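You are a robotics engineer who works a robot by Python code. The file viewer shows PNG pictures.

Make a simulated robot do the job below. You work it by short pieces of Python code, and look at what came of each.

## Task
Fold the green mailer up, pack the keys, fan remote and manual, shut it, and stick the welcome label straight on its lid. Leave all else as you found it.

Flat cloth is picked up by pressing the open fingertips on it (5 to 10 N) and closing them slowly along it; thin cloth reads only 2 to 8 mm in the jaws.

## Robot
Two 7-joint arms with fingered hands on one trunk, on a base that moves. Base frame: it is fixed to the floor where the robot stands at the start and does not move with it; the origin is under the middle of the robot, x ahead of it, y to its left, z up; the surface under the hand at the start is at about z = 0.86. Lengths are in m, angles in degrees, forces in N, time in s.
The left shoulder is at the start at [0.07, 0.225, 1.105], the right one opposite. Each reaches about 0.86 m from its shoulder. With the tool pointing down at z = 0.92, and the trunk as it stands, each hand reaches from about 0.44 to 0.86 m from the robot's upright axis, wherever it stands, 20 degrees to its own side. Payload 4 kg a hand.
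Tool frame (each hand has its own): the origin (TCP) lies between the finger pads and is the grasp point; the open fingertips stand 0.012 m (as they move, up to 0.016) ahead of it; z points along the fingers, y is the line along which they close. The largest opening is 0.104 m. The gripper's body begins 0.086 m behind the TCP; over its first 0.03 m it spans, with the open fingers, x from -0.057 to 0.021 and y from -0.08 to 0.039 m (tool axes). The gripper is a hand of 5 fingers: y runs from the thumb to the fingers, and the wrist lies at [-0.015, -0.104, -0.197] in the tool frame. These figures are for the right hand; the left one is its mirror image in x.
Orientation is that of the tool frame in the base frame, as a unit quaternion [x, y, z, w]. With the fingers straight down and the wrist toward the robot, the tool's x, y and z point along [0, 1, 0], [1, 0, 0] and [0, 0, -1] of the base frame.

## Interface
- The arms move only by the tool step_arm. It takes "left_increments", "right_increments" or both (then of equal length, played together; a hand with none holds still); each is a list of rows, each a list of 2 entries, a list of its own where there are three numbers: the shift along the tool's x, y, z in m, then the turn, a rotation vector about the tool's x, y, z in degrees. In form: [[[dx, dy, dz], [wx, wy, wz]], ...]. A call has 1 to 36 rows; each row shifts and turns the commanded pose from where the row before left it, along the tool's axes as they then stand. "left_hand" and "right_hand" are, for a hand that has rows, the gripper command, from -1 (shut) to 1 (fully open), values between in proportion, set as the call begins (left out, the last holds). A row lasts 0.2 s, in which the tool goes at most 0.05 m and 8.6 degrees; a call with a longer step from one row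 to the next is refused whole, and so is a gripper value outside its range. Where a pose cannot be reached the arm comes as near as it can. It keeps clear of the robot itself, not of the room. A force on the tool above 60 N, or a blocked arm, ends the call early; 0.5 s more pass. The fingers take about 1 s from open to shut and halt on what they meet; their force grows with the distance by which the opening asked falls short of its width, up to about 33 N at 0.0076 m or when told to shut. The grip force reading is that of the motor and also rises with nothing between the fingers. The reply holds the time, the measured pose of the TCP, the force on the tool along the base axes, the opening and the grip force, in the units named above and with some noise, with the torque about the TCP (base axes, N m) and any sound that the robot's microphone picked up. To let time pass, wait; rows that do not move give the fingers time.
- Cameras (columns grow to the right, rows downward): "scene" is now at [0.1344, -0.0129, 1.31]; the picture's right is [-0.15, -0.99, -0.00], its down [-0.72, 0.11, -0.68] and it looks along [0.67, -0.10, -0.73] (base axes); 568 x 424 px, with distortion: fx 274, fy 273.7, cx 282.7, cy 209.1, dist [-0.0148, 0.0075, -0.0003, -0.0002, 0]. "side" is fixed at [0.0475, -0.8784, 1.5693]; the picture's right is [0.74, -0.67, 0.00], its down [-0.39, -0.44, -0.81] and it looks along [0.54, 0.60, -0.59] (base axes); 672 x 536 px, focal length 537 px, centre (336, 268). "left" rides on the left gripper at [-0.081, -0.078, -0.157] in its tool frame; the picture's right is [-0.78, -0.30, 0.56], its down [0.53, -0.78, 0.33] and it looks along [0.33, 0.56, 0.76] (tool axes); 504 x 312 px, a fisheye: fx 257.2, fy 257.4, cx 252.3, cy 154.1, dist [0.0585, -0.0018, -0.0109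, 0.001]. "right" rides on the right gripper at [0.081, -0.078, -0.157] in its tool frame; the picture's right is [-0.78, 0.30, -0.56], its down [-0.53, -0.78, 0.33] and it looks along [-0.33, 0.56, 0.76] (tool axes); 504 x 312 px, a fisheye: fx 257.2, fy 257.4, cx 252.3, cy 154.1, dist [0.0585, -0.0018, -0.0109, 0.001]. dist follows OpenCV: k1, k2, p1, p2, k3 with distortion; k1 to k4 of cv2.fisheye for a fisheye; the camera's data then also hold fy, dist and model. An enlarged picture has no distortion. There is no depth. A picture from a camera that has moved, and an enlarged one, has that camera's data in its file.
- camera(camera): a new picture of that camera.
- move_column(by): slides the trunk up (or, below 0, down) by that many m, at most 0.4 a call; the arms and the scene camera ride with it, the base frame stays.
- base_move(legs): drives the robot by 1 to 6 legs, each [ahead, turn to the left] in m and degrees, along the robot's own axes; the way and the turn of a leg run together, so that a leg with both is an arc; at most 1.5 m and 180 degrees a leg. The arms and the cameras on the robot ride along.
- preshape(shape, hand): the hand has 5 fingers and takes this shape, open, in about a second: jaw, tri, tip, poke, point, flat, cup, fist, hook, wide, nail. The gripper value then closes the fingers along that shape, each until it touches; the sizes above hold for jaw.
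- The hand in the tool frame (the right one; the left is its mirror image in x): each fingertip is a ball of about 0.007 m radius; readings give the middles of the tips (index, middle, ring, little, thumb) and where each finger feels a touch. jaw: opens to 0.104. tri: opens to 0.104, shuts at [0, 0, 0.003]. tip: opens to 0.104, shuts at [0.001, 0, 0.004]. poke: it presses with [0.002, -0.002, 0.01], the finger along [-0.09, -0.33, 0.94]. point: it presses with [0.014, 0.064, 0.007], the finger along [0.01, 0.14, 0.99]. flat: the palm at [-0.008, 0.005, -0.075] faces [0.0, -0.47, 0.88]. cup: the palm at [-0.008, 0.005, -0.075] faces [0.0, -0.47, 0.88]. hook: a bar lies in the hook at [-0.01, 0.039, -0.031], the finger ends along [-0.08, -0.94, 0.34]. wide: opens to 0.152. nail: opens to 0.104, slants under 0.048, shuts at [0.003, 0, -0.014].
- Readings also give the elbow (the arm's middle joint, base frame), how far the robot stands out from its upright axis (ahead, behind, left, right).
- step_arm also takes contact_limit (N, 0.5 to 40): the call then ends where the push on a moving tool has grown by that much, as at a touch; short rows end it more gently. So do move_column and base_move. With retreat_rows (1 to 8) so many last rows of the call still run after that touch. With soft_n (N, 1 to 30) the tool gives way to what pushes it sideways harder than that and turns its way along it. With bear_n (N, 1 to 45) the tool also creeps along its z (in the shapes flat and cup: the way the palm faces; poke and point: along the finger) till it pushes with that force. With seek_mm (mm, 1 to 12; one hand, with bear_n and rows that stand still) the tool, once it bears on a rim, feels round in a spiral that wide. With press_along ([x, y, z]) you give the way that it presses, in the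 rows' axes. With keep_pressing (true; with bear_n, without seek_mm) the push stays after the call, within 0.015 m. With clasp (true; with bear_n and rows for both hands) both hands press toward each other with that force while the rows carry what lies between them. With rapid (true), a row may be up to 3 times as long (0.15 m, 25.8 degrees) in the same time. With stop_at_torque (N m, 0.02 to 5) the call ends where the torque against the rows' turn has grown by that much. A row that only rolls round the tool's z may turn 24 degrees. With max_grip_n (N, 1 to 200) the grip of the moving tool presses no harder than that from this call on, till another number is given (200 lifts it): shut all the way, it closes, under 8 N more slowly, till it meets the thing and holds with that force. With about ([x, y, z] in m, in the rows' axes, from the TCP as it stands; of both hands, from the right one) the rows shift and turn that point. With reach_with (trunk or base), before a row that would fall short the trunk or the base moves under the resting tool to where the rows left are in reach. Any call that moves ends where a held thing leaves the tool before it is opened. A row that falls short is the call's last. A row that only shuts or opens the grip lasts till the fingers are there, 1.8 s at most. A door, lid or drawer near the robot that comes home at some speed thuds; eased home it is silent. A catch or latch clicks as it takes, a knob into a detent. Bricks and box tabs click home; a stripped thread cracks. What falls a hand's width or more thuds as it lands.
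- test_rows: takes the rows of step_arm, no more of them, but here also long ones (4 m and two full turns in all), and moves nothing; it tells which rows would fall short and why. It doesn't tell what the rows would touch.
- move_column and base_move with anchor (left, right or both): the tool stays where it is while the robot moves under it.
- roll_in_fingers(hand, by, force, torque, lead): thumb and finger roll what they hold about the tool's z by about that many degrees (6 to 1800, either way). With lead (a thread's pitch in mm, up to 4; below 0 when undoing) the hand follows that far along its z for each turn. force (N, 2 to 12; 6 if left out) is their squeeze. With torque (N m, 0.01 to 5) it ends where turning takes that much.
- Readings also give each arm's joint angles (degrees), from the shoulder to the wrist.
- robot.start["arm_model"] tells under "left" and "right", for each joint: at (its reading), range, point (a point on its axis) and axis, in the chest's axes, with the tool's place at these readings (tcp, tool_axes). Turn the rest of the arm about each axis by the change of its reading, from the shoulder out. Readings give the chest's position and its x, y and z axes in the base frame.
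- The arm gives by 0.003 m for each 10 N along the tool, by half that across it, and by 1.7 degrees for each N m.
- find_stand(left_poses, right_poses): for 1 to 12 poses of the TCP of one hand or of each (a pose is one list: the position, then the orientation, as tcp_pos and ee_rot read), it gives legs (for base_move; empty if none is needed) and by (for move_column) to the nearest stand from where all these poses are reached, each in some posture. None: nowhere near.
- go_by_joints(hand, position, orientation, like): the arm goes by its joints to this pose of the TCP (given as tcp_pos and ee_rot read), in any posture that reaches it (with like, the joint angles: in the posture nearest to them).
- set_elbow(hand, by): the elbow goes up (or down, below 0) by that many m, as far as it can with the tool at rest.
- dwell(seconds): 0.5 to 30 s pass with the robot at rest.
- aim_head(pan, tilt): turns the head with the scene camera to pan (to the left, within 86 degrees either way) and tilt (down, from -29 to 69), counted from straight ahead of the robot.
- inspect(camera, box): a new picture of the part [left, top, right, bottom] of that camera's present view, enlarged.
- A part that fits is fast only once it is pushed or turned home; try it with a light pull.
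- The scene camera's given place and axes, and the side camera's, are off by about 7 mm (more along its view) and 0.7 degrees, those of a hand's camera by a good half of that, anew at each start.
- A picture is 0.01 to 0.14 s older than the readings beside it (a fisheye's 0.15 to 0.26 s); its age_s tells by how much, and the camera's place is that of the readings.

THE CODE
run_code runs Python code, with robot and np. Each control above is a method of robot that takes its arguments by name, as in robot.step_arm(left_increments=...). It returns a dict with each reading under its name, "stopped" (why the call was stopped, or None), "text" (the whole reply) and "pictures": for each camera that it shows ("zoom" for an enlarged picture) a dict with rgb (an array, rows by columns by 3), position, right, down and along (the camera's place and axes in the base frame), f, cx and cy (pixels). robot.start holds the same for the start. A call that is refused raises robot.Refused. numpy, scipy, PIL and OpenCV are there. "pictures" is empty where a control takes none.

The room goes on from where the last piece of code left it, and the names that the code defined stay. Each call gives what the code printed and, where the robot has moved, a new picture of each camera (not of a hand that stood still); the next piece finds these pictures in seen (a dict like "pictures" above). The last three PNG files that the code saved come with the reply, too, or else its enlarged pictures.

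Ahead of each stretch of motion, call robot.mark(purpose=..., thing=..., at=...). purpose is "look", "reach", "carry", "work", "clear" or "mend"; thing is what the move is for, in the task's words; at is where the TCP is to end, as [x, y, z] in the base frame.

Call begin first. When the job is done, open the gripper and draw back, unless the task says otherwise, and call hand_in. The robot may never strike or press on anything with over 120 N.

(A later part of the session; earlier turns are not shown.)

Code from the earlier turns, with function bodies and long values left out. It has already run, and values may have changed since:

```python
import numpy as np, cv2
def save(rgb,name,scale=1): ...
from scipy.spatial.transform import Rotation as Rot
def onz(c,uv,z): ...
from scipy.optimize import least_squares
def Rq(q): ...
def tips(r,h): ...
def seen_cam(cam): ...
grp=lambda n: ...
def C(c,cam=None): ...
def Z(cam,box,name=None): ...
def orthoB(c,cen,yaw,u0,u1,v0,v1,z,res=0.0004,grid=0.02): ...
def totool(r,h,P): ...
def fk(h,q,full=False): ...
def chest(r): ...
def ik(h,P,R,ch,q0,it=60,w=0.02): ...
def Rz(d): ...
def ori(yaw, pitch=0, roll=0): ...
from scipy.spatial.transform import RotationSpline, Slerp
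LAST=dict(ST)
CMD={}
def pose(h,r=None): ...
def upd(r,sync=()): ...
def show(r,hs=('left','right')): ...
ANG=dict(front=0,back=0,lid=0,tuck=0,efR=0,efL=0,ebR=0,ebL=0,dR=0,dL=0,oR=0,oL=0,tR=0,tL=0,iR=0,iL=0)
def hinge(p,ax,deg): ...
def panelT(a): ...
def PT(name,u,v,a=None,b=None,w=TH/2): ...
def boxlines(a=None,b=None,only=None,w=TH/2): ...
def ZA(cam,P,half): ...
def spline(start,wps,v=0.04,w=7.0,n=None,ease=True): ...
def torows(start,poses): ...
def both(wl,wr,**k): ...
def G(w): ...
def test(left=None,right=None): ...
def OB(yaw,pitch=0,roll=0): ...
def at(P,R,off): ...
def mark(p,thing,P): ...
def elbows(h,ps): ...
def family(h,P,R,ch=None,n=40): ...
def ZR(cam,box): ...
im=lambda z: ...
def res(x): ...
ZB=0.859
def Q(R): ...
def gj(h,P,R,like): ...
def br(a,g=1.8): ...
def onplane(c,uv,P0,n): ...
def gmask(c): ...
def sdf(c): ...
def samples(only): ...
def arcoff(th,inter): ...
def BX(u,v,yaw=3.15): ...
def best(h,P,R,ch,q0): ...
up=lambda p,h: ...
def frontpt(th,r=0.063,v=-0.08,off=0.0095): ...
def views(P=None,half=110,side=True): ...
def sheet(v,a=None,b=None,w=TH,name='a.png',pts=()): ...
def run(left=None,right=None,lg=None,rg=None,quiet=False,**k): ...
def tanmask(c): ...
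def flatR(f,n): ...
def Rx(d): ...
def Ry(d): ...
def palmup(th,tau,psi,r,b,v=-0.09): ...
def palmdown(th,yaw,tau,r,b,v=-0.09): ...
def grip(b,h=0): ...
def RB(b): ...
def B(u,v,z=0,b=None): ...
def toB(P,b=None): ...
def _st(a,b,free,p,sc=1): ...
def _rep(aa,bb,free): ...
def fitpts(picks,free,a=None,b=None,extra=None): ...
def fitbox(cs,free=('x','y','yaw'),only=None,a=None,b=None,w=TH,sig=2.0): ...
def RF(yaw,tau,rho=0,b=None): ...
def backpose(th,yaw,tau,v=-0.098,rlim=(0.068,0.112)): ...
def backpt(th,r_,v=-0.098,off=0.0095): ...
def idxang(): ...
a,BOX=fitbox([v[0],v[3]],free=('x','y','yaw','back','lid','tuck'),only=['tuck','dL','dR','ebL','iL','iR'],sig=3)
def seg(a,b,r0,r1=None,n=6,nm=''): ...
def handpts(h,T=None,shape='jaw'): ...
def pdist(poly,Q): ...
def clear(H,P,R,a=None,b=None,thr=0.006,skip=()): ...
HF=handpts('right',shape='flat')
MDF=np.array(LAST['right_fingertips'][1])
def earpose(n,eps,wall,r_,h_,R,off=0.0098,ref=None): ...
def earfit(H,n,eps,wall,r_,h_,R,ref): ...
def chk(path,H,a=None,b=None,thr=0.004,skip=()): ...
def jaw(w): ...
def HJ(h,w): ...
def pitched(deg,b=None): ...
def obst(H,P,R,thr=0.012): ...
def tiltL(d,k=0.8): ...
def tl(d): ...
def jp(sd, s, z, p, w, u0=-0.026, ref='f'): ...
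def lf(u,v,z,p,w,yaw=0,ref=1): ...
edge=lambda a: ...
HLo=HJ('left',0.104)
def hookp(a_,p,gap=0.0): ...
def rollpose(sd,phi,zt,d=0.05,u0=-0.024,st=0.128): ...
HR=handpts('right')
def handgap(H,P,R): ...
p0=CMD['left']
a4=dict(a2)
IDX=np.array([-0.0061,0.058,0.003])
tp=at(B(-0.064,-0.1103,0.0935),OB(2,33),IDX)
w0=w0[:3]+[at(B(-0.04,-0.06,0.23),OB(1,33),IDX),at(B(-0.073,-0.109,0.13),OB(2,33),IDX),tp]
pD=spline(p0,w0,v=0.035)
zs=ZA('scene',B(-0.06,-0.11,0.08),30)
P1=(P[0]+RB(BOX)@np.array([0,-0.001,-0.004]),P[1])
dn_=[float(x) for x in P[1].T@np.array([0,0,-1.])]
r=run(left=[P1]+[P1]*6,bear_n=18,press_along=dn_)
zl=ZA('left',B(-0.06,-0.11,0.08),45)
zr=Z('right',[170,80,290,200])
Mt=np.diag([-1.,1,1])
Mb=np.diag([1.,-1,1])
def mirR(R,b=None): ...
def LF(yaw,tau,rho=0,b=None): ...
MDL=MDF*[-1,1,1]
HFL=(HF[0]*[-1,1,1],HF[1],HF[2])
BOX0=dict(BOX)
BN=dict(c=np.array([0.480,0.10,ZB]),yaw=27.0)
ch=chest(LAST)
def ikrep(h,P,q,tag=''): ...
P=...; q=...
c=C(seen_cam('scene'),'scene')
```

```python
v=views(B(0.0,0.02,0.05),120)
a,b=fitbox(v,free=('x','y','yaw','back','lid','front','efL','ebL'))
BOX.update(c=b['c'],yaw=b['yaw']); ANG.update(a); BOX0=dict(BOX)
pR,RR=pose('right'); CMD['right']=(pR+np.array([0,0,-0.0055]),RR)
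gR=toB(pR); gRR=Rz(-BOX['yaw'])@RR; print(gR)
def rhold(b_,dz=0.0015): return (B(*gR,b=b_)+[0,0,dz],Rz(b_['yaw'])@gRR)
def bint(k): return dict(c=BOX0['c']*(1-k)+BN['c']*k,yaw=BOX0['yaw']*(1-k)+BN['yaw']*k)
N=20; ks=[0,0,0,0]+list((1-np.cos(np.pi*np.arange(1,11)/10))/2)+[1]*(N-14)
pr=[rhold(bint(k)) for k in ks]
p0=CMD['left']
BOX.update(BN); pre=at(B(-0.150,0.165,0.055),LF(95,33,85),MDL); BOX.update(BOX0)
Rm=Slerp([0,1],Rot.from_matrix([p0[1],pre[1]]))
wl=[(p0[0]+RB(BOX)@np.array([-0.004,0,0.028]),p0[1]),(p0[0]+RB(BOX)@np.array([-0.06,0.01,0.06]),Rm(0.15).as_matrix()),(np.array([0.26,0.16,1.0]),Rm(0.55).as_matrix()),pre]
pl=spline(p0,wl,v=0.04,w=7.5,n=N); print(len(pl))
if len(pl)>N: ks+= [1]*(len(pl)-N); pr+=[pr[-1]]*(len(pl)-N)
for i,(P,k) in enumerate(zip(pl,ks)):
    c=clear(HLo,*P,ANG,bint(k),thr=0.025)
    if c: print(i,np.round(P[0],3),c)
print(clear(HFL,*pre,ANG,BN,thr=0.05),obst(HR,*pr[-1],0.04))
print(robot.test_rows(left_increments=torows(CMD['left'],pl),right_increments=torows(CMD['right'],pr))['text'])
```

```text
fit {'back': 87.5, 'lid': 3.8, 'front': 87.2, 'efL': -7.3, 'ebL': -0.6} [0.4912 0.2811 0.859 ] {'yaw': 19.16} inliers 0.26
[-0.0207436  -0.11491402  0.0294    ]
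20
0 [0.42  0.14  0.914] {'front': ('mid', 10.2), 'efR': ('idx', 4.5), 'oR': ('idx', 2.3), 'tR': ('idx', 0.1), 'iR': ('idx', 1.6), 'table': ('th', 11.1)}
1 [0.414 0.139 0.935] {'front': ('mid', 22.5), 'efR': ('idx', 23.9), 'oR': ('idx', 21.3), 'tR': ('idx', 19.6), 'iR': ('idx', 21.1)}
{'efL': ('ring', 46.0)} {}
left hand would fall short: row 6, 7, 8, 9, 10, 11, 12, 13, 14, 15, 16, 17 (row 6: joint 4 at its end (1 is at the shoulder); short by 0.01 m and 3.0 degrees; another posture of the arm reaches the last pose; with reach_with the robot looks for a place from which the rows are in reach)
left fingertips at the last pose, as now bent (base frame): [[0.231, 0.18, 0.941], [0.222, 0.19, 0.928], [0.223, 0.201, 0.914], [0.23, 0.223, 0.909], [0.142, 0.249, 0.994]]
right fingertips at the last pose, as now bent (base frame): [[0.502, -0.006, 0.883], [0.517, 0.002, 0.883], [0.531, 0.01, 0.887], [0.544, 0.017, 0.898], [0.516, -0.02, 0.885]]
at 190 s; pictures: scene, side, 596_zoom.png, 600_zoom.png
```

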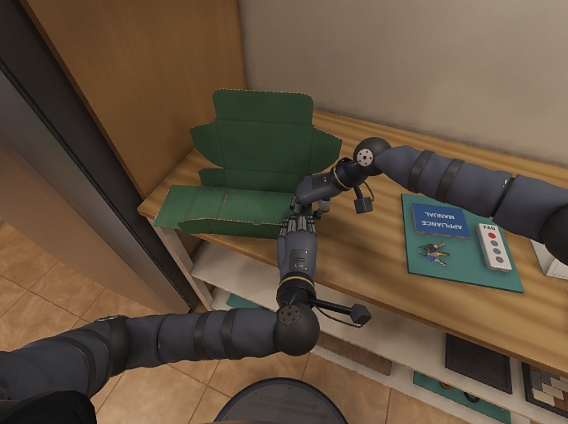

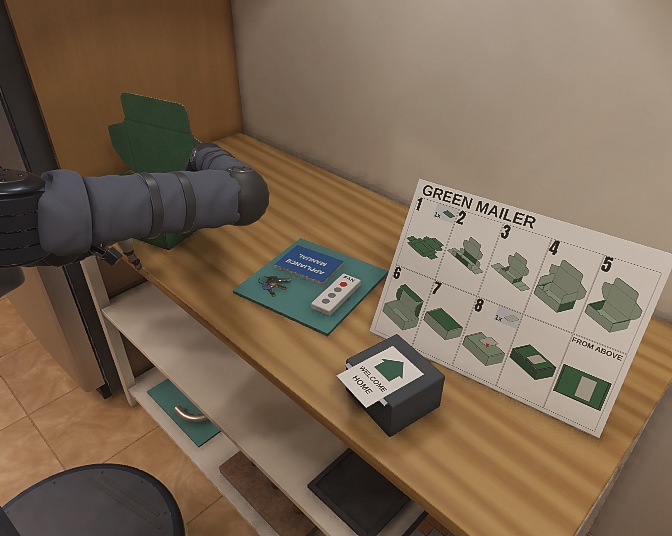

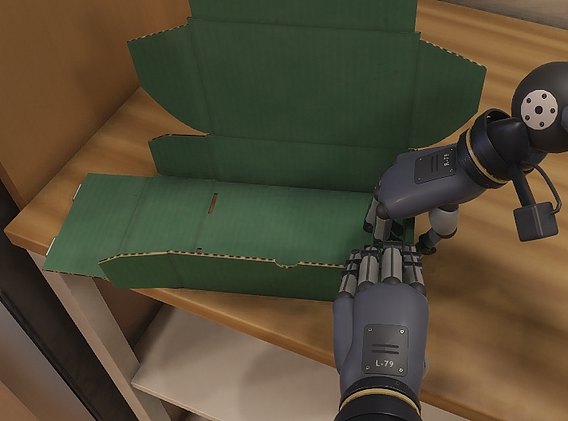

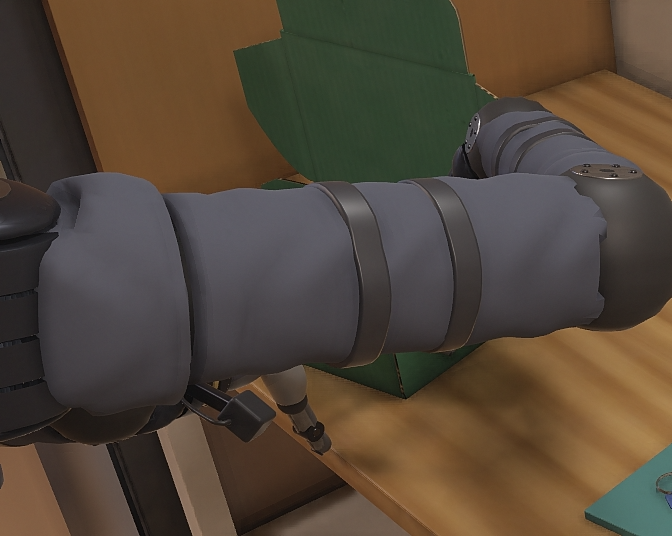

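```python
BN=dict(c=np.array([0.480,0.09,ZB]),yaw=27.0)
BOX.update(BN); pre=at(B(0.103,0.203,0.046),LF(80,33,85),MDL); BOX.update(BOX0)
WRI=np.array([0.015,-0.104,-0.197]); print('wrist',np.round(pre[0]+pre[1]@WRI,3))
Rm=Slerp([0,1],Rot.from_matrix([p0[1],pre[1]]))
wl=[(p0[0]+RB(BOX)@np.array([-0.004,0,0.028]),p0[1]),(np.array([0.385,0.175,1.0]),Rm(0.12).as_matrix()),(np.array([0.37,0.26,1.03]),Rm(0.45).as_matrix()),(np.array([0.365,0.325,1.0]),Rm(0.8).as_matrix()),pre]
N=19; pl=spline(p0,wl,v=0.04,w=7.5,n=N); N=len(pl); print(N)
ks=[0,0,0]+list((1-np.cos(np.pi*np.arange(1,10)/9))/2)+[1]*(N-12)
pr=[rhold(bint(k)) for k in ks]
for i,(P,k) in enumerate(zip(pl,ks)):
    c=clear(HLo,*P,ANG,bint(k),thr=0.03); WR=pr[i][0]+HR[0]@pr[i][1].T
    print(i,np.round(P[0],3),np.round(P[0]+P[1]@WRI,2),c,handgap(HLo,*P) if i<8 else '')
print(clear(HFL,*pre,ANG,BN,thr=0.05),obst(HR,*pr[-1],0.04))
print(robot.test_rows(left_increments=torows(CMD['left'],pl),right_increments=torows(CMD['right'],pr))['text'])
```

```text
wrist [0.389 0.532 1.051]
19
0 [0.42  0.14  0.913] [0.23 0.08 1.01] {'front': ('mid', 9.2), 'efR': ('idx', 3.5), 'oR': ('idx', 1.3), 'tR': ('idx', -0.8), 'iR': ('idx', 0.7), 'table': ('th', 10.1)} ('mid', 'idxP', np.float64(16.6))
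1 [0.414 0.14  0.94 ] [0.22 0.09 1.05] {'front': ('mid', 28.0), 'efR': ('idx', 29.5), 'oR': ('idx', 27.1), 'tR': ('idx', 25.1), 'iR': ('idx', 26.6)} ('mid', 'palm', np.float64(16.4))
2 [0.4   0.154 0.973] [0.21 0.11 1.09] {} ('idx', 'palm', np.float64(30.3))
3 [0.386 0.172 0.997] [0.2  0.14 1.12] {} ('idx', 'palm', np.float64(51.6))
4 [0.381 0.187 1.008] [0.21 0.18 1.15] {} ('idx', 'palm', np.float64(67.7))
5 [0.378 0.204 1.016] [0.21 0.21 1.16] {} ('idx', 'palm', np.float64(95.7))
6 [0.375 0.221 1.023] [0.22 0.25 1.18] {} ('idx', 'midP', np.float64(132.3))
7 [0.372 0.238 1.027] [0.23 0.29 1.19] {} ('idx', 'midP', np.float64(171.0))
8 [0.371 0.254 1.03 ] [0.24 0.32 1.2 ] {} 
9 [0.369 0.268 1.03 ] [0.25 0.35 1.2 ] {} 
10 [0.368 0.282 1.027] [0.26 0.39 1.19] {} 
11 [0.367 0.297 1.022] [0.28 0.42 1.19] {} 
12 [0.366 0.309 1.016] [0.29 0.45 1.17] {} 
13 [0.365 0.319 1.008] [0.31 0.47 1.16] {} 
14 [0.365 0.325 1.   ] [0.32 0.49 1.14] {} 
15 [0.368 0.328 0.989] [0.34 0.51 1.12] {} 
16 [0.374 0.33  0.975] [0.36 0.52 1.09] {} 
17 [0.381 0.331 0.96 ] [0.38 0.53 1.06] {} 
18 [0.384 0.331 0.954] [0.39 0.53 1.05] {'ebL': ('idx', 29.1), 'iL': ('lit', 29.0)} 
{'ebL': ('idx', 17.8), 'dL': ('th', 46.9), 'oL': ('ring', 38.0), 'tL': ('ring', 36.5), 'iL': ('lit', 26.3), 'table': ('lit', 19.1)} {'mat': ('th', 38.5)}
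left hand would fall short: row 6 (row 6: joint 4 at its end (1 is at the shoulder); short by 0.008 m and 2.0 degrees; another posture of the arm reaches the last pose; with reach_with the robot looks for a place from which the rows are in reach)
left fingertips at the last pose, as now bent (base frame): [[0.439, 0.309, 0.923], [0.428, 0.315, 0.91], [0.426, 0.327, 0.896], [0.428, 0.35, 0.891], [0.336, 0.351, 0.977]]
right fingertips at the last pose, as now bent (base frame): [[0.502, -0.016, 0.883], [0.517, -0.008, 0.883], [0.531, 0.0, 0.887], [0.544, 0.007, 0.898], [0.516, -0.03, 0.885]]
at 190 s; pictures: scene, side
```

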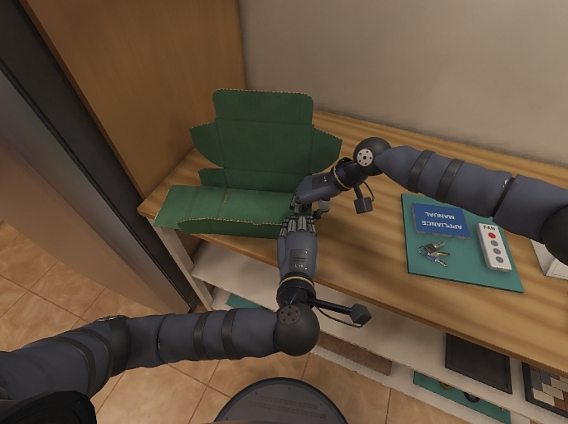

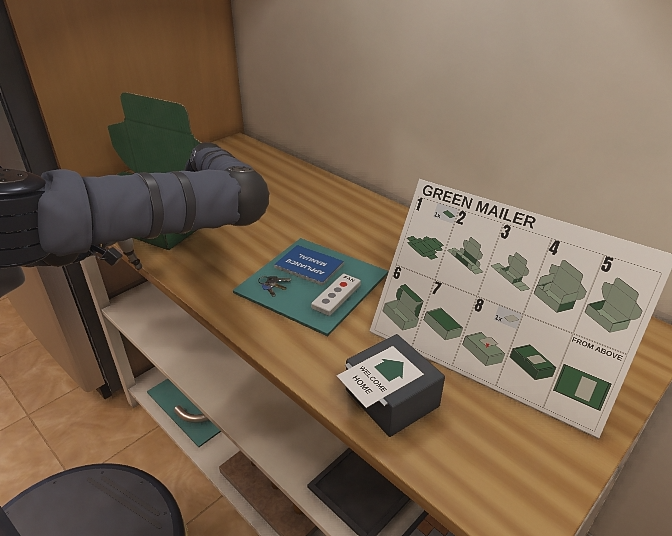

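```python
import re, ast
def cmdsync(h):
    t=robot.test_rows(**{h+'_increments':[[[0,0,0],[0,0,0]]]})['text']
    W=np.array(ast.literal_eval(re.search(h+r' fingertips at the last pose.*?: (\[\[.*\]\])',t).group(1))); T=np.array(LAST[h+'_fingertips']); p,R=pose(h)
    W0=p+T@R.T
    f=lambda x:np.r_[((p+x[:3]+T@(Rot.from_rotvec(x[3:]).as_matrix()@R).T)-W).ravel(),x[3:]*0.012]
    x=least_squares(f,np.zeros(6)).x; CMD[h]=(p+x[:3],Rot.from_rotvec(x[3:]).as_matrix()@R); print(h,'cmd-meas mm',np.round(x[:3]*1000,1),'deg',np.round(np.degrees(x[3:]),1))
cmdsync('right'); cmdsync('left')
CMD['right']=(CMD['right'][0],pose('right')[1])
p0=CMD['left']; pm=pose('left')[0]
Rm=Slerp([0,1],Rot.from_matrix([p0[1],pre[1]]))
wl=[(pm+RB(BOX)@np.array([-0.004,0,0.026]),p0[1]),(np.array([0.408,0.18,0.99]),Rm(0.13).as_matrix()),(np.array([0.398,0.265,1.02]),Rm(0.46).as_matrix()),(np.array([0.378,0.328,0.995]),Rm(0.8).as_matrix()),pre]
pl=spline(p0,wl,v=0.04,w=7.5,n=19); N=len(pl); print(N)
ks=[0,0,0]+list((1-np.cos(np.pi*np.arange(1,10)/9))/2)+[1]*(N-12)
pr=[rhold(bint(k),0.001) for k in ks]
for i,(P,k) in enumerate(zip(pl,ks)):
    c=clear(HLo,*P,ANG,bint(k),thr=0.03); WR=pr[i][0]+HR[0]@pr[i][1].T
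    if c or i<5: print(i,np.round(P[0],3),c,handgap(HLo,*P))
print(robot.test_rows(left_increments=torows(CMD['left'],pl),right_increments=torows(CMD['right'],pr))['text'])
```

```text
right cmd-meas mm [ -0.9  -1.7 -10.6] deg [-1.  -0.4 -1. ]
left cmd-meas mm [  0.8   1.7 -11.1] deg [0.6 2.8 0.7]
19
0 [0.42  0.14  0.906] {'front': ('idx', 4.4), 'efR': ('idx', -5.7), 'oR': ('idx', -4.4), 'tR': ('idx', -8.0), 'iR': ('idx', -8.0)} ('mid', 'idxP', np.float64(15.7))
1 [0.417 0.139 0.933] {'front': ('mid', 21.1), 'efR': ('idx', 20.5), 'oR': ('idx', 18.0), 'tR': ('idx', 16.2), 'iR': ('idx', 17.7)} ('mid', 'idxP', np.float64(15.8))
2 [0.412 0.153 0.964] {} ('idx', 'palm', np.float64(14.6))
3 [0.408 0.177 0.988] {} ('idx', 'palm', np.float64(28.4))
4 [0.406 0.194 0.998] {} ('idx', 'palm', np.float64(49.9))
8 [0.399 0.258 1.02 ] {'dL': ('mid', 24.0)} ('idx', 'ringP', np.float64(201.0))
9 [0.396 0.272 1.02 ] {'dL': ('mid', 8.2)} ('idx', 'ringP', np.float64(234.4))
10 [0.392 0.287 1.017] {'dL': ('idx', 11.8)} ('idx', 'ringP', np.float64(261.0))
11 [0.387 0.302 1.013] {'dL': ('idx', 23.4)} ('idx', 'ringP', np.float64(277.6))
18 [0.384 0.331 0.954] {'ebL': ('idx', 29.1), 'iL': ('lit', 29.0)} ('idx', 'ring', np.float64(279.6))
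every row is in reach
left fingertips at the last pose, as now bent (base frame): [[0.44, 0.307, 0.929], [0.429, 0.314, 0.916], [0.428, 0.325, 0.902], [0.43, 0.348, 0.897], [0.334, 0.351, 0.977]]
right fingertips at the last pose, as now bent (base frame): [[0.503, -0.015, 0.888], [0.518, -0.006, 0.888], [0.532, 0.001, 0.892], [0.545, 0.008, 0.903], [0.517, -0.028, 0.89]]
at 190 s; pictures: scene, side
```

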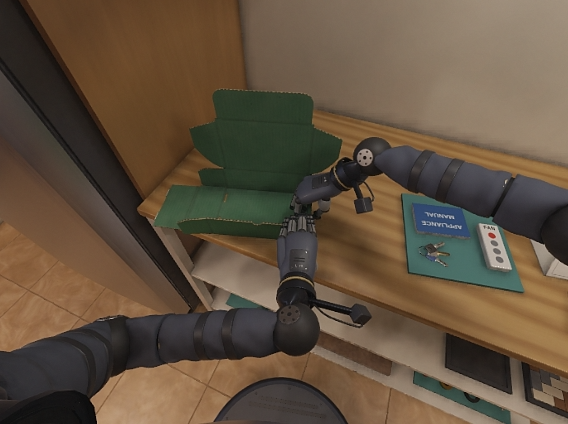

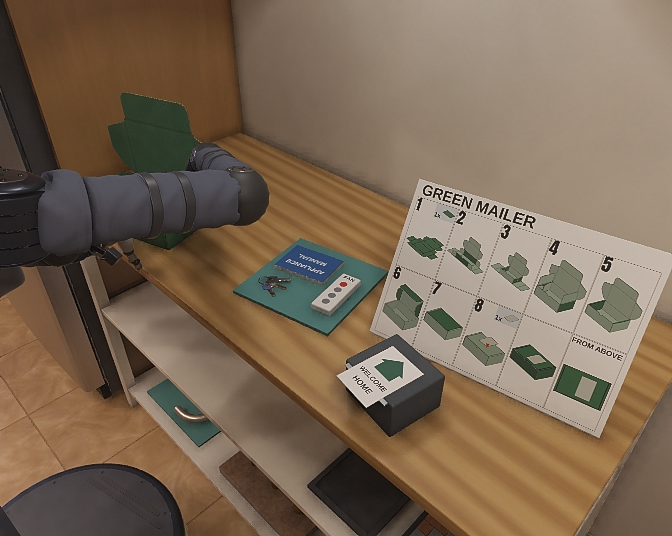

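```python
wl=[wl[0],wl[1],(np.array([0.385,0.268,1.02]),Rm(0.46).as_matrix()),(np.array([0.368,0.331,0.995]),Rm(0.8).as_matrix()),pre]
pl=spline(p0,wl,v=0.04,w=7.5,n=19); assert len(pl)==len(pr)
print(min(clear(HLo,*P,ANG,bint(k),thr=0.1).get('dL',('',99))[1] for P,k in zip(pl,ks)))
t=robot.test_rows(left_increments=torows(CMD['left'],pl),right_increments=torows(CMD['right'],pr))['text']; print(t[:100])
if t.startswith('every'):
    mark('carry','mailer, slid right to free its left side',pr[-1][0])
    r=run(left=pl,right=pr)
    BOX.update(BN)
    v=views(B(0.0,0.06,0.05),120)
    a,b=fitbox(v,free=('x','y','yaw','back','lid','front','efL','ebL'))
    sheet(v,a,b,pts=tips(LAST,'left'))
```

```text
21.9
every row is in reach
left fingertips at the last pose, as now bent (base frame): [[0.44, 0.307, 0.9
left err mm [ 1.   0.1 -4. ] deg 1.2 box [-0.0844  0.0822  0.0913]
right err mm [1.6 2.3 0.6] deg 0.9 box [-0.0759 -0.2918  0.031 ]
t 195.3 stopped: None
   left_tcp_pos: [0.3845, 0.331, 0.9503]
   left_ee_rot: [0.592, 0.552, -0.564, 0.161]
   left_wrist_force: [-0.3, 0.1, 0.4]
   left_moment: [0.0, -0.03, -0.03]
   left_gripper_width: 0.0976
   left_grasp_force: 0.0
   left_fingertips: [[-0.0065, 0.058, 0.0034], [0.0104, 0.0594, 0.0042], [0.0278, 0.0599, 0.0001], [0.0429, 0.0563, -0.0174], [-0.0001, -0.06, 0.0012]]
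   left_joint angles: [31.0, 36.1, -18.6, 76.7, 100.8, -97.6, 16.7]
   left_elbow: [0.091, 0.4602, 1.0109]
   right_tcp_pos: [0.5153, -0.0195, 0.89]
   right_ee_rot: [-0.236, 0.972, -0.001, -0.001]
   right_wrist_force: [-1.3, 0.7, 1.9]
   right_moment: [0.02, 0.02, 0.0]
   right_gripper_width: 0.0121
   right_grasp_force: 24.1
   right_fingertips: [[0.0061, 0.0119, 0.0028], [-0.0103, 0.0124, 0.0031], [-0.0285, 0.0119, -0.0001], [-0.0413, 0.0108, -0.0131], [0.0012, -0.0074, 0.0012]]
   right_touch: [[0.0075, 0.0073, 0.0034], [-0.01, 0.0065, 0.0023], [-0.0276, 0.0064, 0.0004], -, [0.0002, -0.0019, 0.0007]]
   right_joint angles: [72.1, 50.3, -90.3, 92.1, 113.5, -59.4, -70.3]
   right_elbow: [0.4135, -0.3581, 1.1647]
   left joints allow a turn about the tool's z of: [70.0, -120.0]
   right joints allow a turn about the tool's z of: [200.0, -130.0]
fit {'back': 88.3, 'lid': 0.8, 'front': 88.2, 'efL': -4.8, 'ebL': -4.3} [0.4871 0.0945 0.859 ] {'yaw': 23.26} inliers 0.27
at 196 s; pictures: scene, right, left, side, a.png
```

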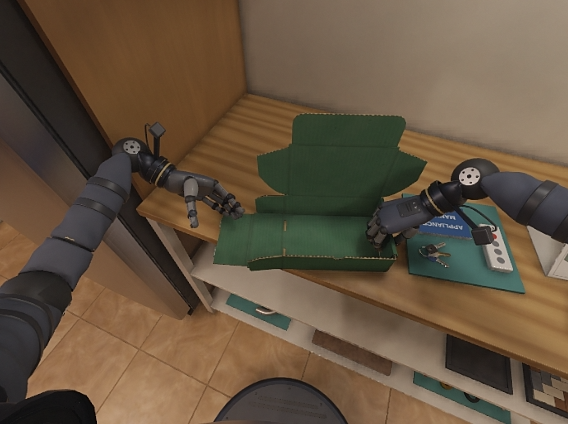

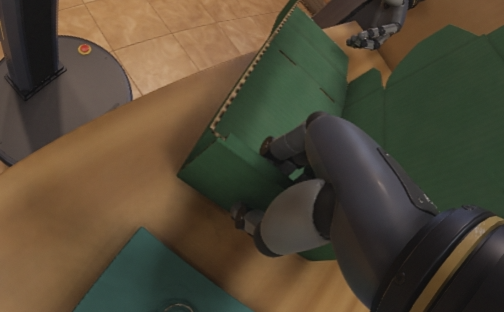

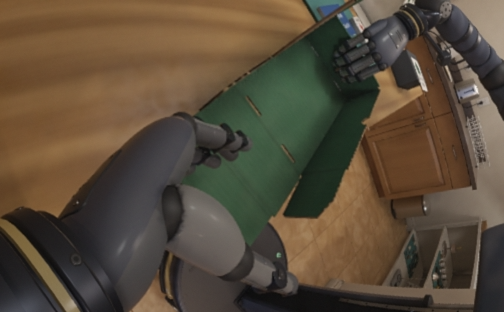

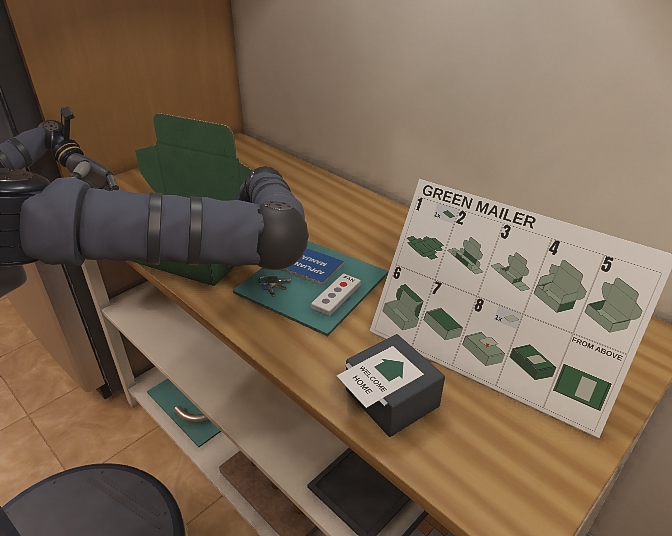

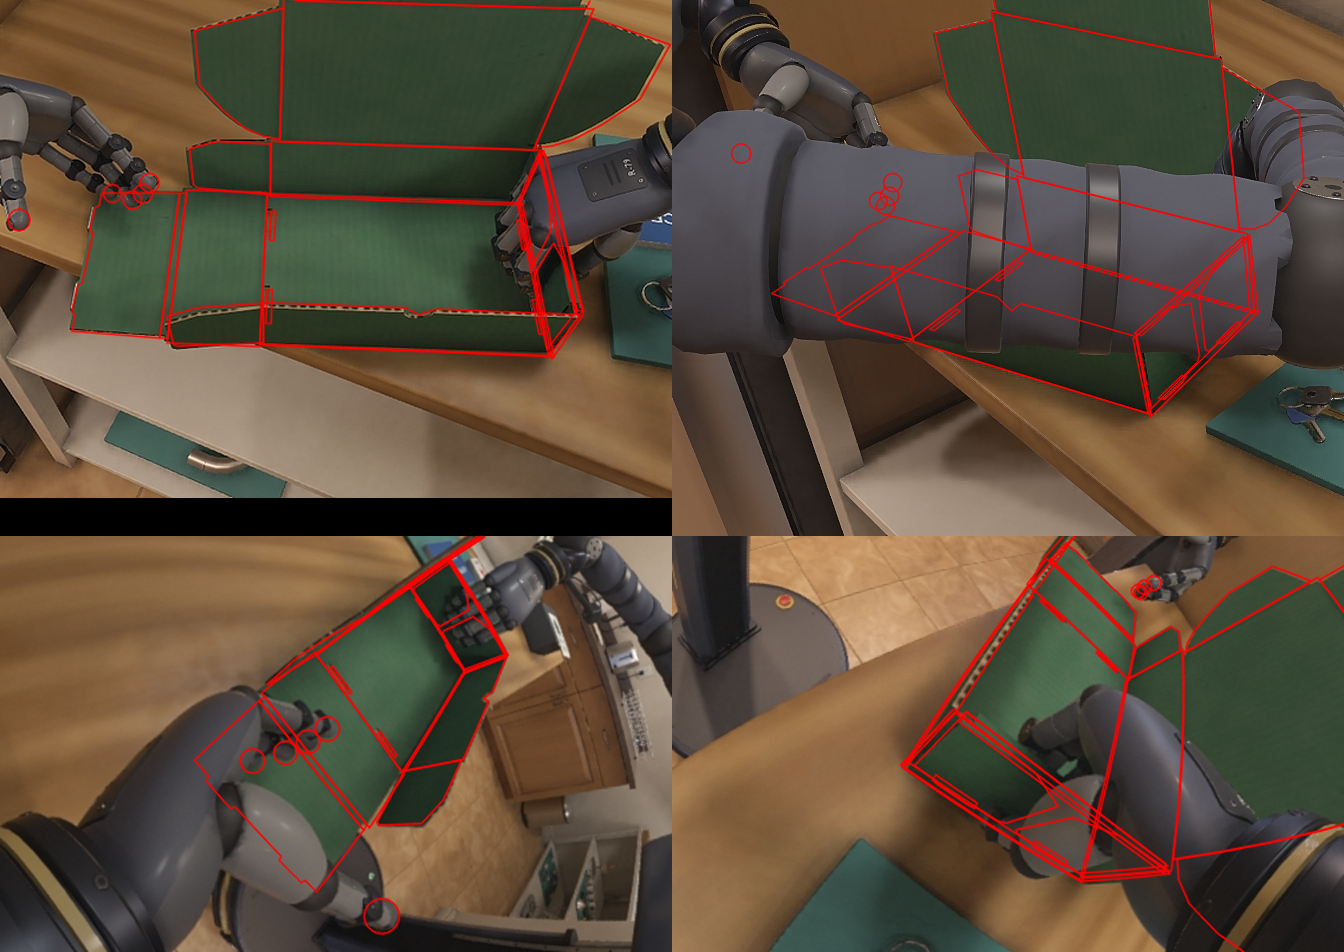

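```python
BOX.update(c=b['c'],yaw=b['yaw']); ANG.update(a); ANG.update(lid=2,back=88,front=88)
CMD['right']=pose('right'); CMD['left']=pose('left')
hold=(B(-0.020,-0.1065,0.019),OB(91,-3)); H7=HJ('right',0.07); print(clear(H7,*hold,thr=0.012),obst(H7,*hold,0.03))
mark('work','mailer base, held down',hold[0])
r=run(right=spline(CMD['right'],[hold],n=3,ease=False),rg=G(0.07),quiet=True)
r=run(right=[hold]*3,bear_n=30,keep_pressing=True)
r=upd(robot.preshape(shape='flat',hand='left')); show(r)
v=views(B(0.0,0.06,0.05),120)
a,b=fitbox(v,free=('x','y','yaw','back','lid','front','efL','ebL'))
sheet(v,a,b,pts=tips(LAST,'left')); print(np.round(toB(tips(LAST,'left'),b),4),np.round(toB(tips(LAST,'right'),b),4))
```

```text
{'base': ('mid', 1.8), 'efR': ('thM', 8.7), 'oR': ('thM', 4.3), 'tR': ('thM', 5.5), 'iR': ('thM', 10.7), 'table': ('mid', 4.8)} {'mat': ('th', 19.1)}
right err mm [-2.6 -0.1 -3.5] deg 2.1 box [-0.0225 -0.1056  0.0155]
t 198.5 stopped: None
   right_tcp_pos: [0.5082, -0.0114, 0.8745]
   right_ee_rot: [-0.212, 0.977, -0.007, 0.005]
   right_wrist_force: [-0.9, -3.7, 23.7]
   right_mean force: [0.27, -1.91, 15.33]
   right_still pressing with: 30
   right_moment: [0.85, 0.5, 0.09]
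   right_gripper_width: 0.0694
   right_grasp_force: 0.1
   right_fingertips: [[0.0066, 0.0405, 0.0039], [-0.0112, 0.0411, 0.003], [-0.0276, 0.0412, 0.0007], [-0.0421, 0.0436, -0.0141], [-0.0009, -0.0422, 0.0029]]
   right_touch: [[0.0106, 0.0427, 0.0114], [-0.0082, 0.0398, 0.0109], -, -, -]
   right_joint angles: [70.7, 49.7, -91.1, 93.4, 110.0, -55.5, -66.0]
   right_elbow: [0.4131, -0.3557, 1.1575]
   right joints allow a turn about the tool's z of: [190.0, -140.0]
t 199.5 stopped: None
   left_tcp_pos: [0.3831, 0.3295, 0.9518]
   left_ee_rot: [0.594, 0.552, -0.563, 0.161]
   left_wrist_force: [0.0, 0.6, 0.5]
   left_moment: [0.05, 0.03, -0.01]
   left_gripper_width: 0.0
   left_grasp_force: 0.0
   left_fingertips: [[-0.0109, 0.092, -0.0189], [0.0099, 0.1006, -0.0152], [0.0313, 0.0944, -0.02], [0.0534, 0.0714, -0.0318], [-0.0484, 0.051, -0.0446]]
   left_joint angles: [31.0, 36.1, -18.7, 76.7, 100.8, -97.6, 16.7]
   left_elbow: [0.0882, 0.4644, 1.0109]
   right_tcp_pos: [0.508, -0.0122, 0.8756]
   right_ee_rot: [-0.213, 0.977, -0.005, 0.004]
   right_wrist_force: [0.1, -6.2, 25.3]
   right_still pressing with: 30
   right_moment: [0.88, 0.49, 0.12]
   right_gripper_width: 0.0716
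   right_grasp_force: 0.1
   right_fingertips: [[0.0056, 0.041, 0.005], [-0.0112, 0.0407, 0.0037], [-0.0276, 0.0412, 0.0007], [-0.0421, 0.0436, -0.0141], [-0.0009, -0.0422, 0.0029]]
   right_touch: [[0.0099, 0.0442, 0.0118], [-0.0076, 0.0415, 0.0113], -, -, -]
   right_joint angles: [70.7, 49.8, -91.0, 93.4, 110.2, -55.6, -66.3]
   right_elbow: [0.4138, -0.3553, 1.1559]
fit {'back': 87.2, 'lid': 2.3, 'front': 89.3, 'efL': -5.7, 'ebL': -4.1} [0.485 0.099 0.859] {'yaw': 22.81} inliers 0.27
[[0.0692 0.1981 0.0684]
 [0.0711 0.2016 0.0459]
 [0.0699 0.2196 0.032 ]
 [0.0634 0.2526 0.0269]
 [0.0642 0.2187 0.1258]] [[-0.0288 -0.0707  0.0111]
 [-0.012  -0.0705  0.0125]
 [ 0.0044 -0.0694  0.0156]
 [ 0.0187 -0.0664  0.0304]
 [-0.0197 -0.1536  0.0142]]
at 199 s; pictures: scene, right, left, side, a.png
```

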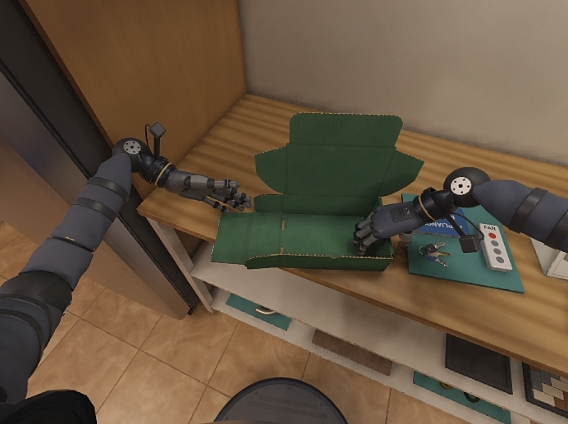

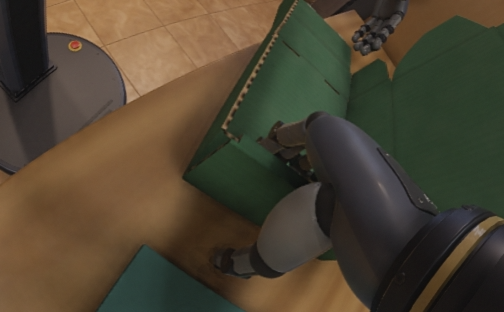

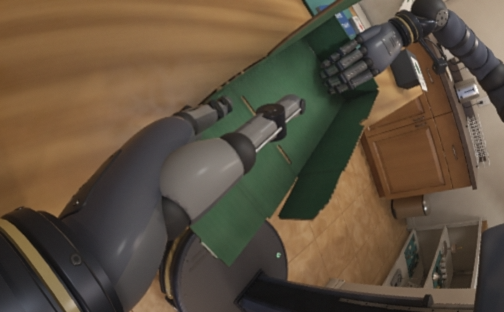

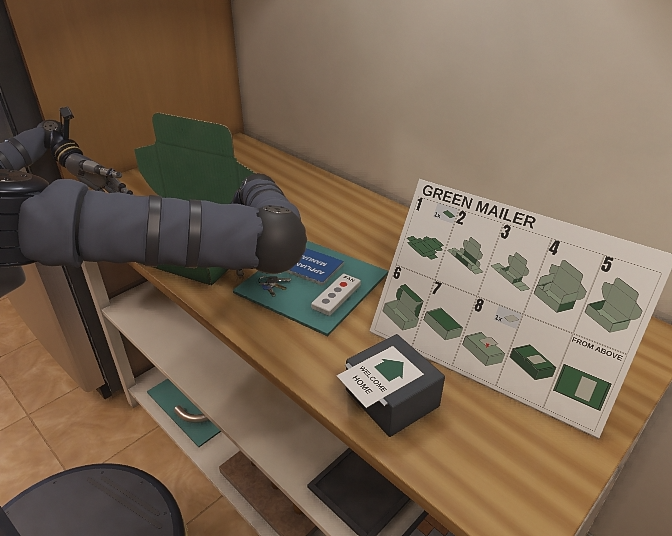

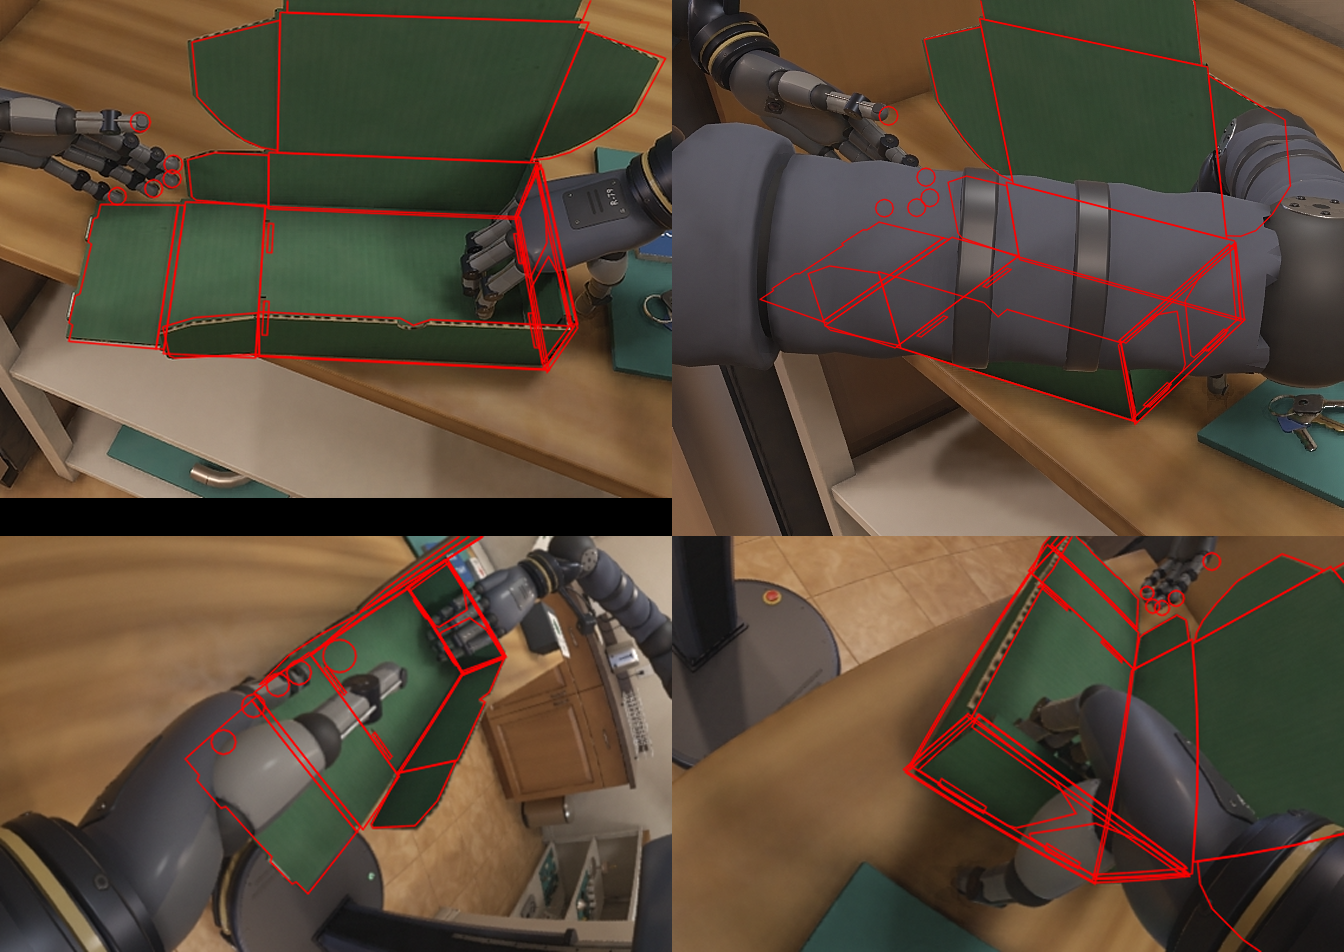

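```python
BOX.update(c=b['c'],yaw=b['yaw']); ANG.update(a); ANG.update(back=87.5,front=88.5)
CMD['left']=pose('left')
bw=[]
for eps,y,rho in [(-3,82,85),(20,82,85),(45,82,85),(70,80,84),(95,76,82),(118,70,82),(135,66,84),(152,62,86)]:
    p,a_,c=earfit(HFL,'ebL',eps,87.5,0.050,0.035,LF(y,33,rho),MDL); bw.append(p); print(eps,np.round(toB(p[0]+p[1]@MDL),3),np.round(p[0]+p[1]@WRI,3),c)
ap=[at(B(0.094,0.203,0.042),LF(80,33,85),MDL),at(B(0.102,0.186,0.039),LF(80,33,85),MDL),at(B(0.099,0.169,0.037),LF(81,33,85),MDL)]
pa=spline(CMD['left'],ap+bw[:7],v=0.016,w=4); print(len(pa)); chk(pa[:5],HFL,thr=0.008)
print(max((P[0]+P[1]@WRI)[1] for P in pa)); print(robot.test_rows(left_increments=torows(CMD['left'],pa+[bw[-1]]))['text'][:200])
```

```text
-3 [0.094 0.165 0.036] [0.441 0.51  1.041] {'ebL': ('idx', 0.1), 'dL': ('th', 18.0), 'oL': ('ring', 14.8), 'tL': ('lit', 18.9), 'iL': ('lit', 12.9), 'table': ('lit', 8.9)}
20 [0.074 0.167 0.037] [0.422 0.505 1.042] {'ebL': ('idx', 0.1), 'oL': ('ring', 10.9), 'tL': ('ring', 12.2), 'iL': ('lit', 6.8), 'table': ('lit', 9.8)}
45 [0.053 0.161 0.038] [0.405 0.491 1.043] {'ebL': ('idx', -0.0), 'oL': ('ring', 11.8), 'tL': ('lit', 12.9), 'iL': ('lit', 7.7), 'table': ('lit', 10.7)}
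70 [0.036 0.146 0.038] [0.388 0.467 1.044] {'ebL': ('idx', 0.1), 'oL': ('lit', 9.3), 'tL': ('lit', 8.5), 'iL': ('lit', 8.5), 'table': ('lit', 11.5)}
95 [0.027 0.124 0.039] [0.373 0.437 1.047] {'ebL': ('idx', 0.2), 'oL': ('lit', 9.0), 'tL': ('lit', 15.8), 'table': ('lit', 12.0)}
118 [0.028 0.102 0.039] [0.361 0.407 1.046] {'base': ('ring', 13.2), 'ebL': ('idx', 0.2), 'oL': ('lit', 8.9), 'table': ('lit', 11.9)}
135 [0.035 0.088 0.038] [0.358 0.389 1.045] {'base': ('ring', 12.6), 'ebL': ('idx', 0.1), 'oL': ('lit', 8.5), 'table': ('lit', 11.5)}
152 [0.046 0.076 0.038] [0.359 0.374 1.042] {'base': ('lit', 8.9), 'ebL': ('idx', -0.2), 'oL': ('lit', 8.0), 'table': ('lit', 11.0)}
17
0 [0.001 0.256 0.093] {'ebL': ('mid', 7.8)}
2 [0.02  0.251 0.09 ] {'ebL': ('idx', 6.4)}
3 [0.022 0.237 0.088] {'ebL': ('idx', 6.5)}
4 [0.019 0.224 0.086] {'ebL': ('idx', 1.9)}
0.5429601643991533
every row is in reach
left fingertips at the last pose, as now bent (base frame): [[0.494, 0.182, 0.92], [0.493, 0.185, 0.895], [0.481, 0.2, 0.883], [0.456, 0.221, 0.879], [0.479, 0.194, 0.976]]
at 199 s; pictures: scene, side
```

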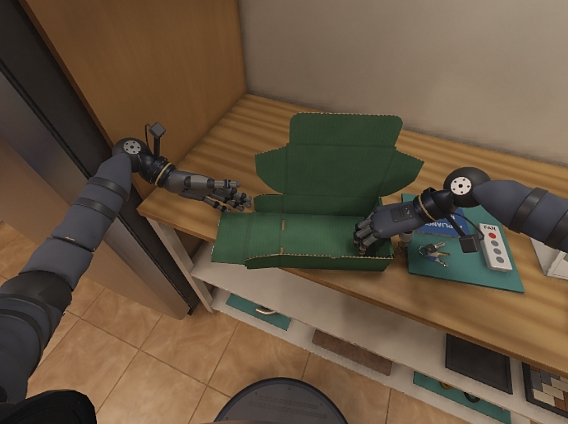

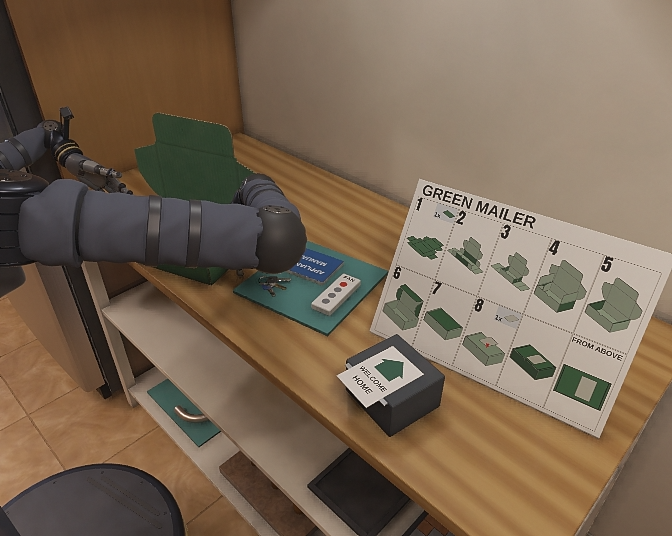

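```python
mark('work','left back ear of the mailer',bw[-1][0])
r=run(left=pa)
r=run(left=spline(CMD['left'],[bw[-1]],n=4,ease=False)+[bw[-1]]*2,contact_limit=3.5)
v=views(B(0.0,0.06,0.04),110)
a2=dict(ANG); a2.update(ebL=148)
a,b=fitbox(v,free=('x','y','yaw','back','lid','front','efL','ebL'),a=a2)
sheet(v,a,b,pts=tips(LAST,'left'))
```

```text
left err mm [ 1.1  3.1 -0.1] deg 0.3 box [-0.0537  0.1254  0.0865]
t 204.2 stopped: None
   left_tcp_pos: [0.3869, 0.1938, 0.9455]
   left_ee_rot: [0.547, 0.607, -0.542, 0.197]
   left_wrist_force: [-0.5, 0.0, 0.4]
   left_moment: [0.02, 0.02, -0.03]
   left_gripper_width: 0.0961
   left_grasp_force: 0.1
   left_fingertips: [[-0.011, 0.0954, -0.0237], [0.0112, 0.1065, -0.0199], [0.0322, 0.0973, -0.0241], [0.0536, 0.0734, -0.0336], [-0.0409, 0.0556, -0.0466]]
   left_touch: [[-0.0162, 0.1041, -0.0238], -, -, -, -]
   left_joint angles: [20.2, 29.9, -21.9, 100.7, 87.7, -79.6, 38.5]
   left_elbow: [0.0653, 0.4227, 0.9659]
   left joints allow a turn about the tool's z of: [110.0, -150.0]
left err mm [ 0.9 -0.3 -0.1] deg 0.4 box [-0.0458  0.103   0.088 ]
t 206.1 stopped: None
   left_tcp_pos: [0.4029, 0.1762, 0.947]
   left_ee_rot: [0.513, 0.626, -0.542, 0.226]
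   left_wrist_force: [0.2, 0.3, -0.7]
   left_mean force: [-0.72, 0.17, 0.38]
   left_moment: [-0.01, 0.02, 0.0]
   left_gripper_width: 0.0001
   left_grasp_force: 0.0
   left_fingertips: [[-0.0112, 0.0948, -0.0234], [0.0105, 0.1059, -0.0191], [0.0322, 0.0973, -0.0241], [0.0536, 0.0734, -0.0336], [-0.0409, 0.0556, -0.0466]]
   left_touch: [-, [0.0062, 0.1143, -0.0184], -, -, -]
   left_joint angles: [19.2, 27.9, -22.4, 102.3, 83.8, -75.3, 44.0]
   left_elbow: [0.0633, 0.4123, 0.9609]
   left joints allow a turn about the tool's z of: [120.0, -150.0]
fit {'back': 87.4, 'lid': 2.3, 'front': 88.5, 'efL': -5.7, 'ebL': 148.0} [0.485 0.099 0.859] {'yaw': 22.81} inliers 0.23
at 206 s; pictures: scene, left, side, a.png
```

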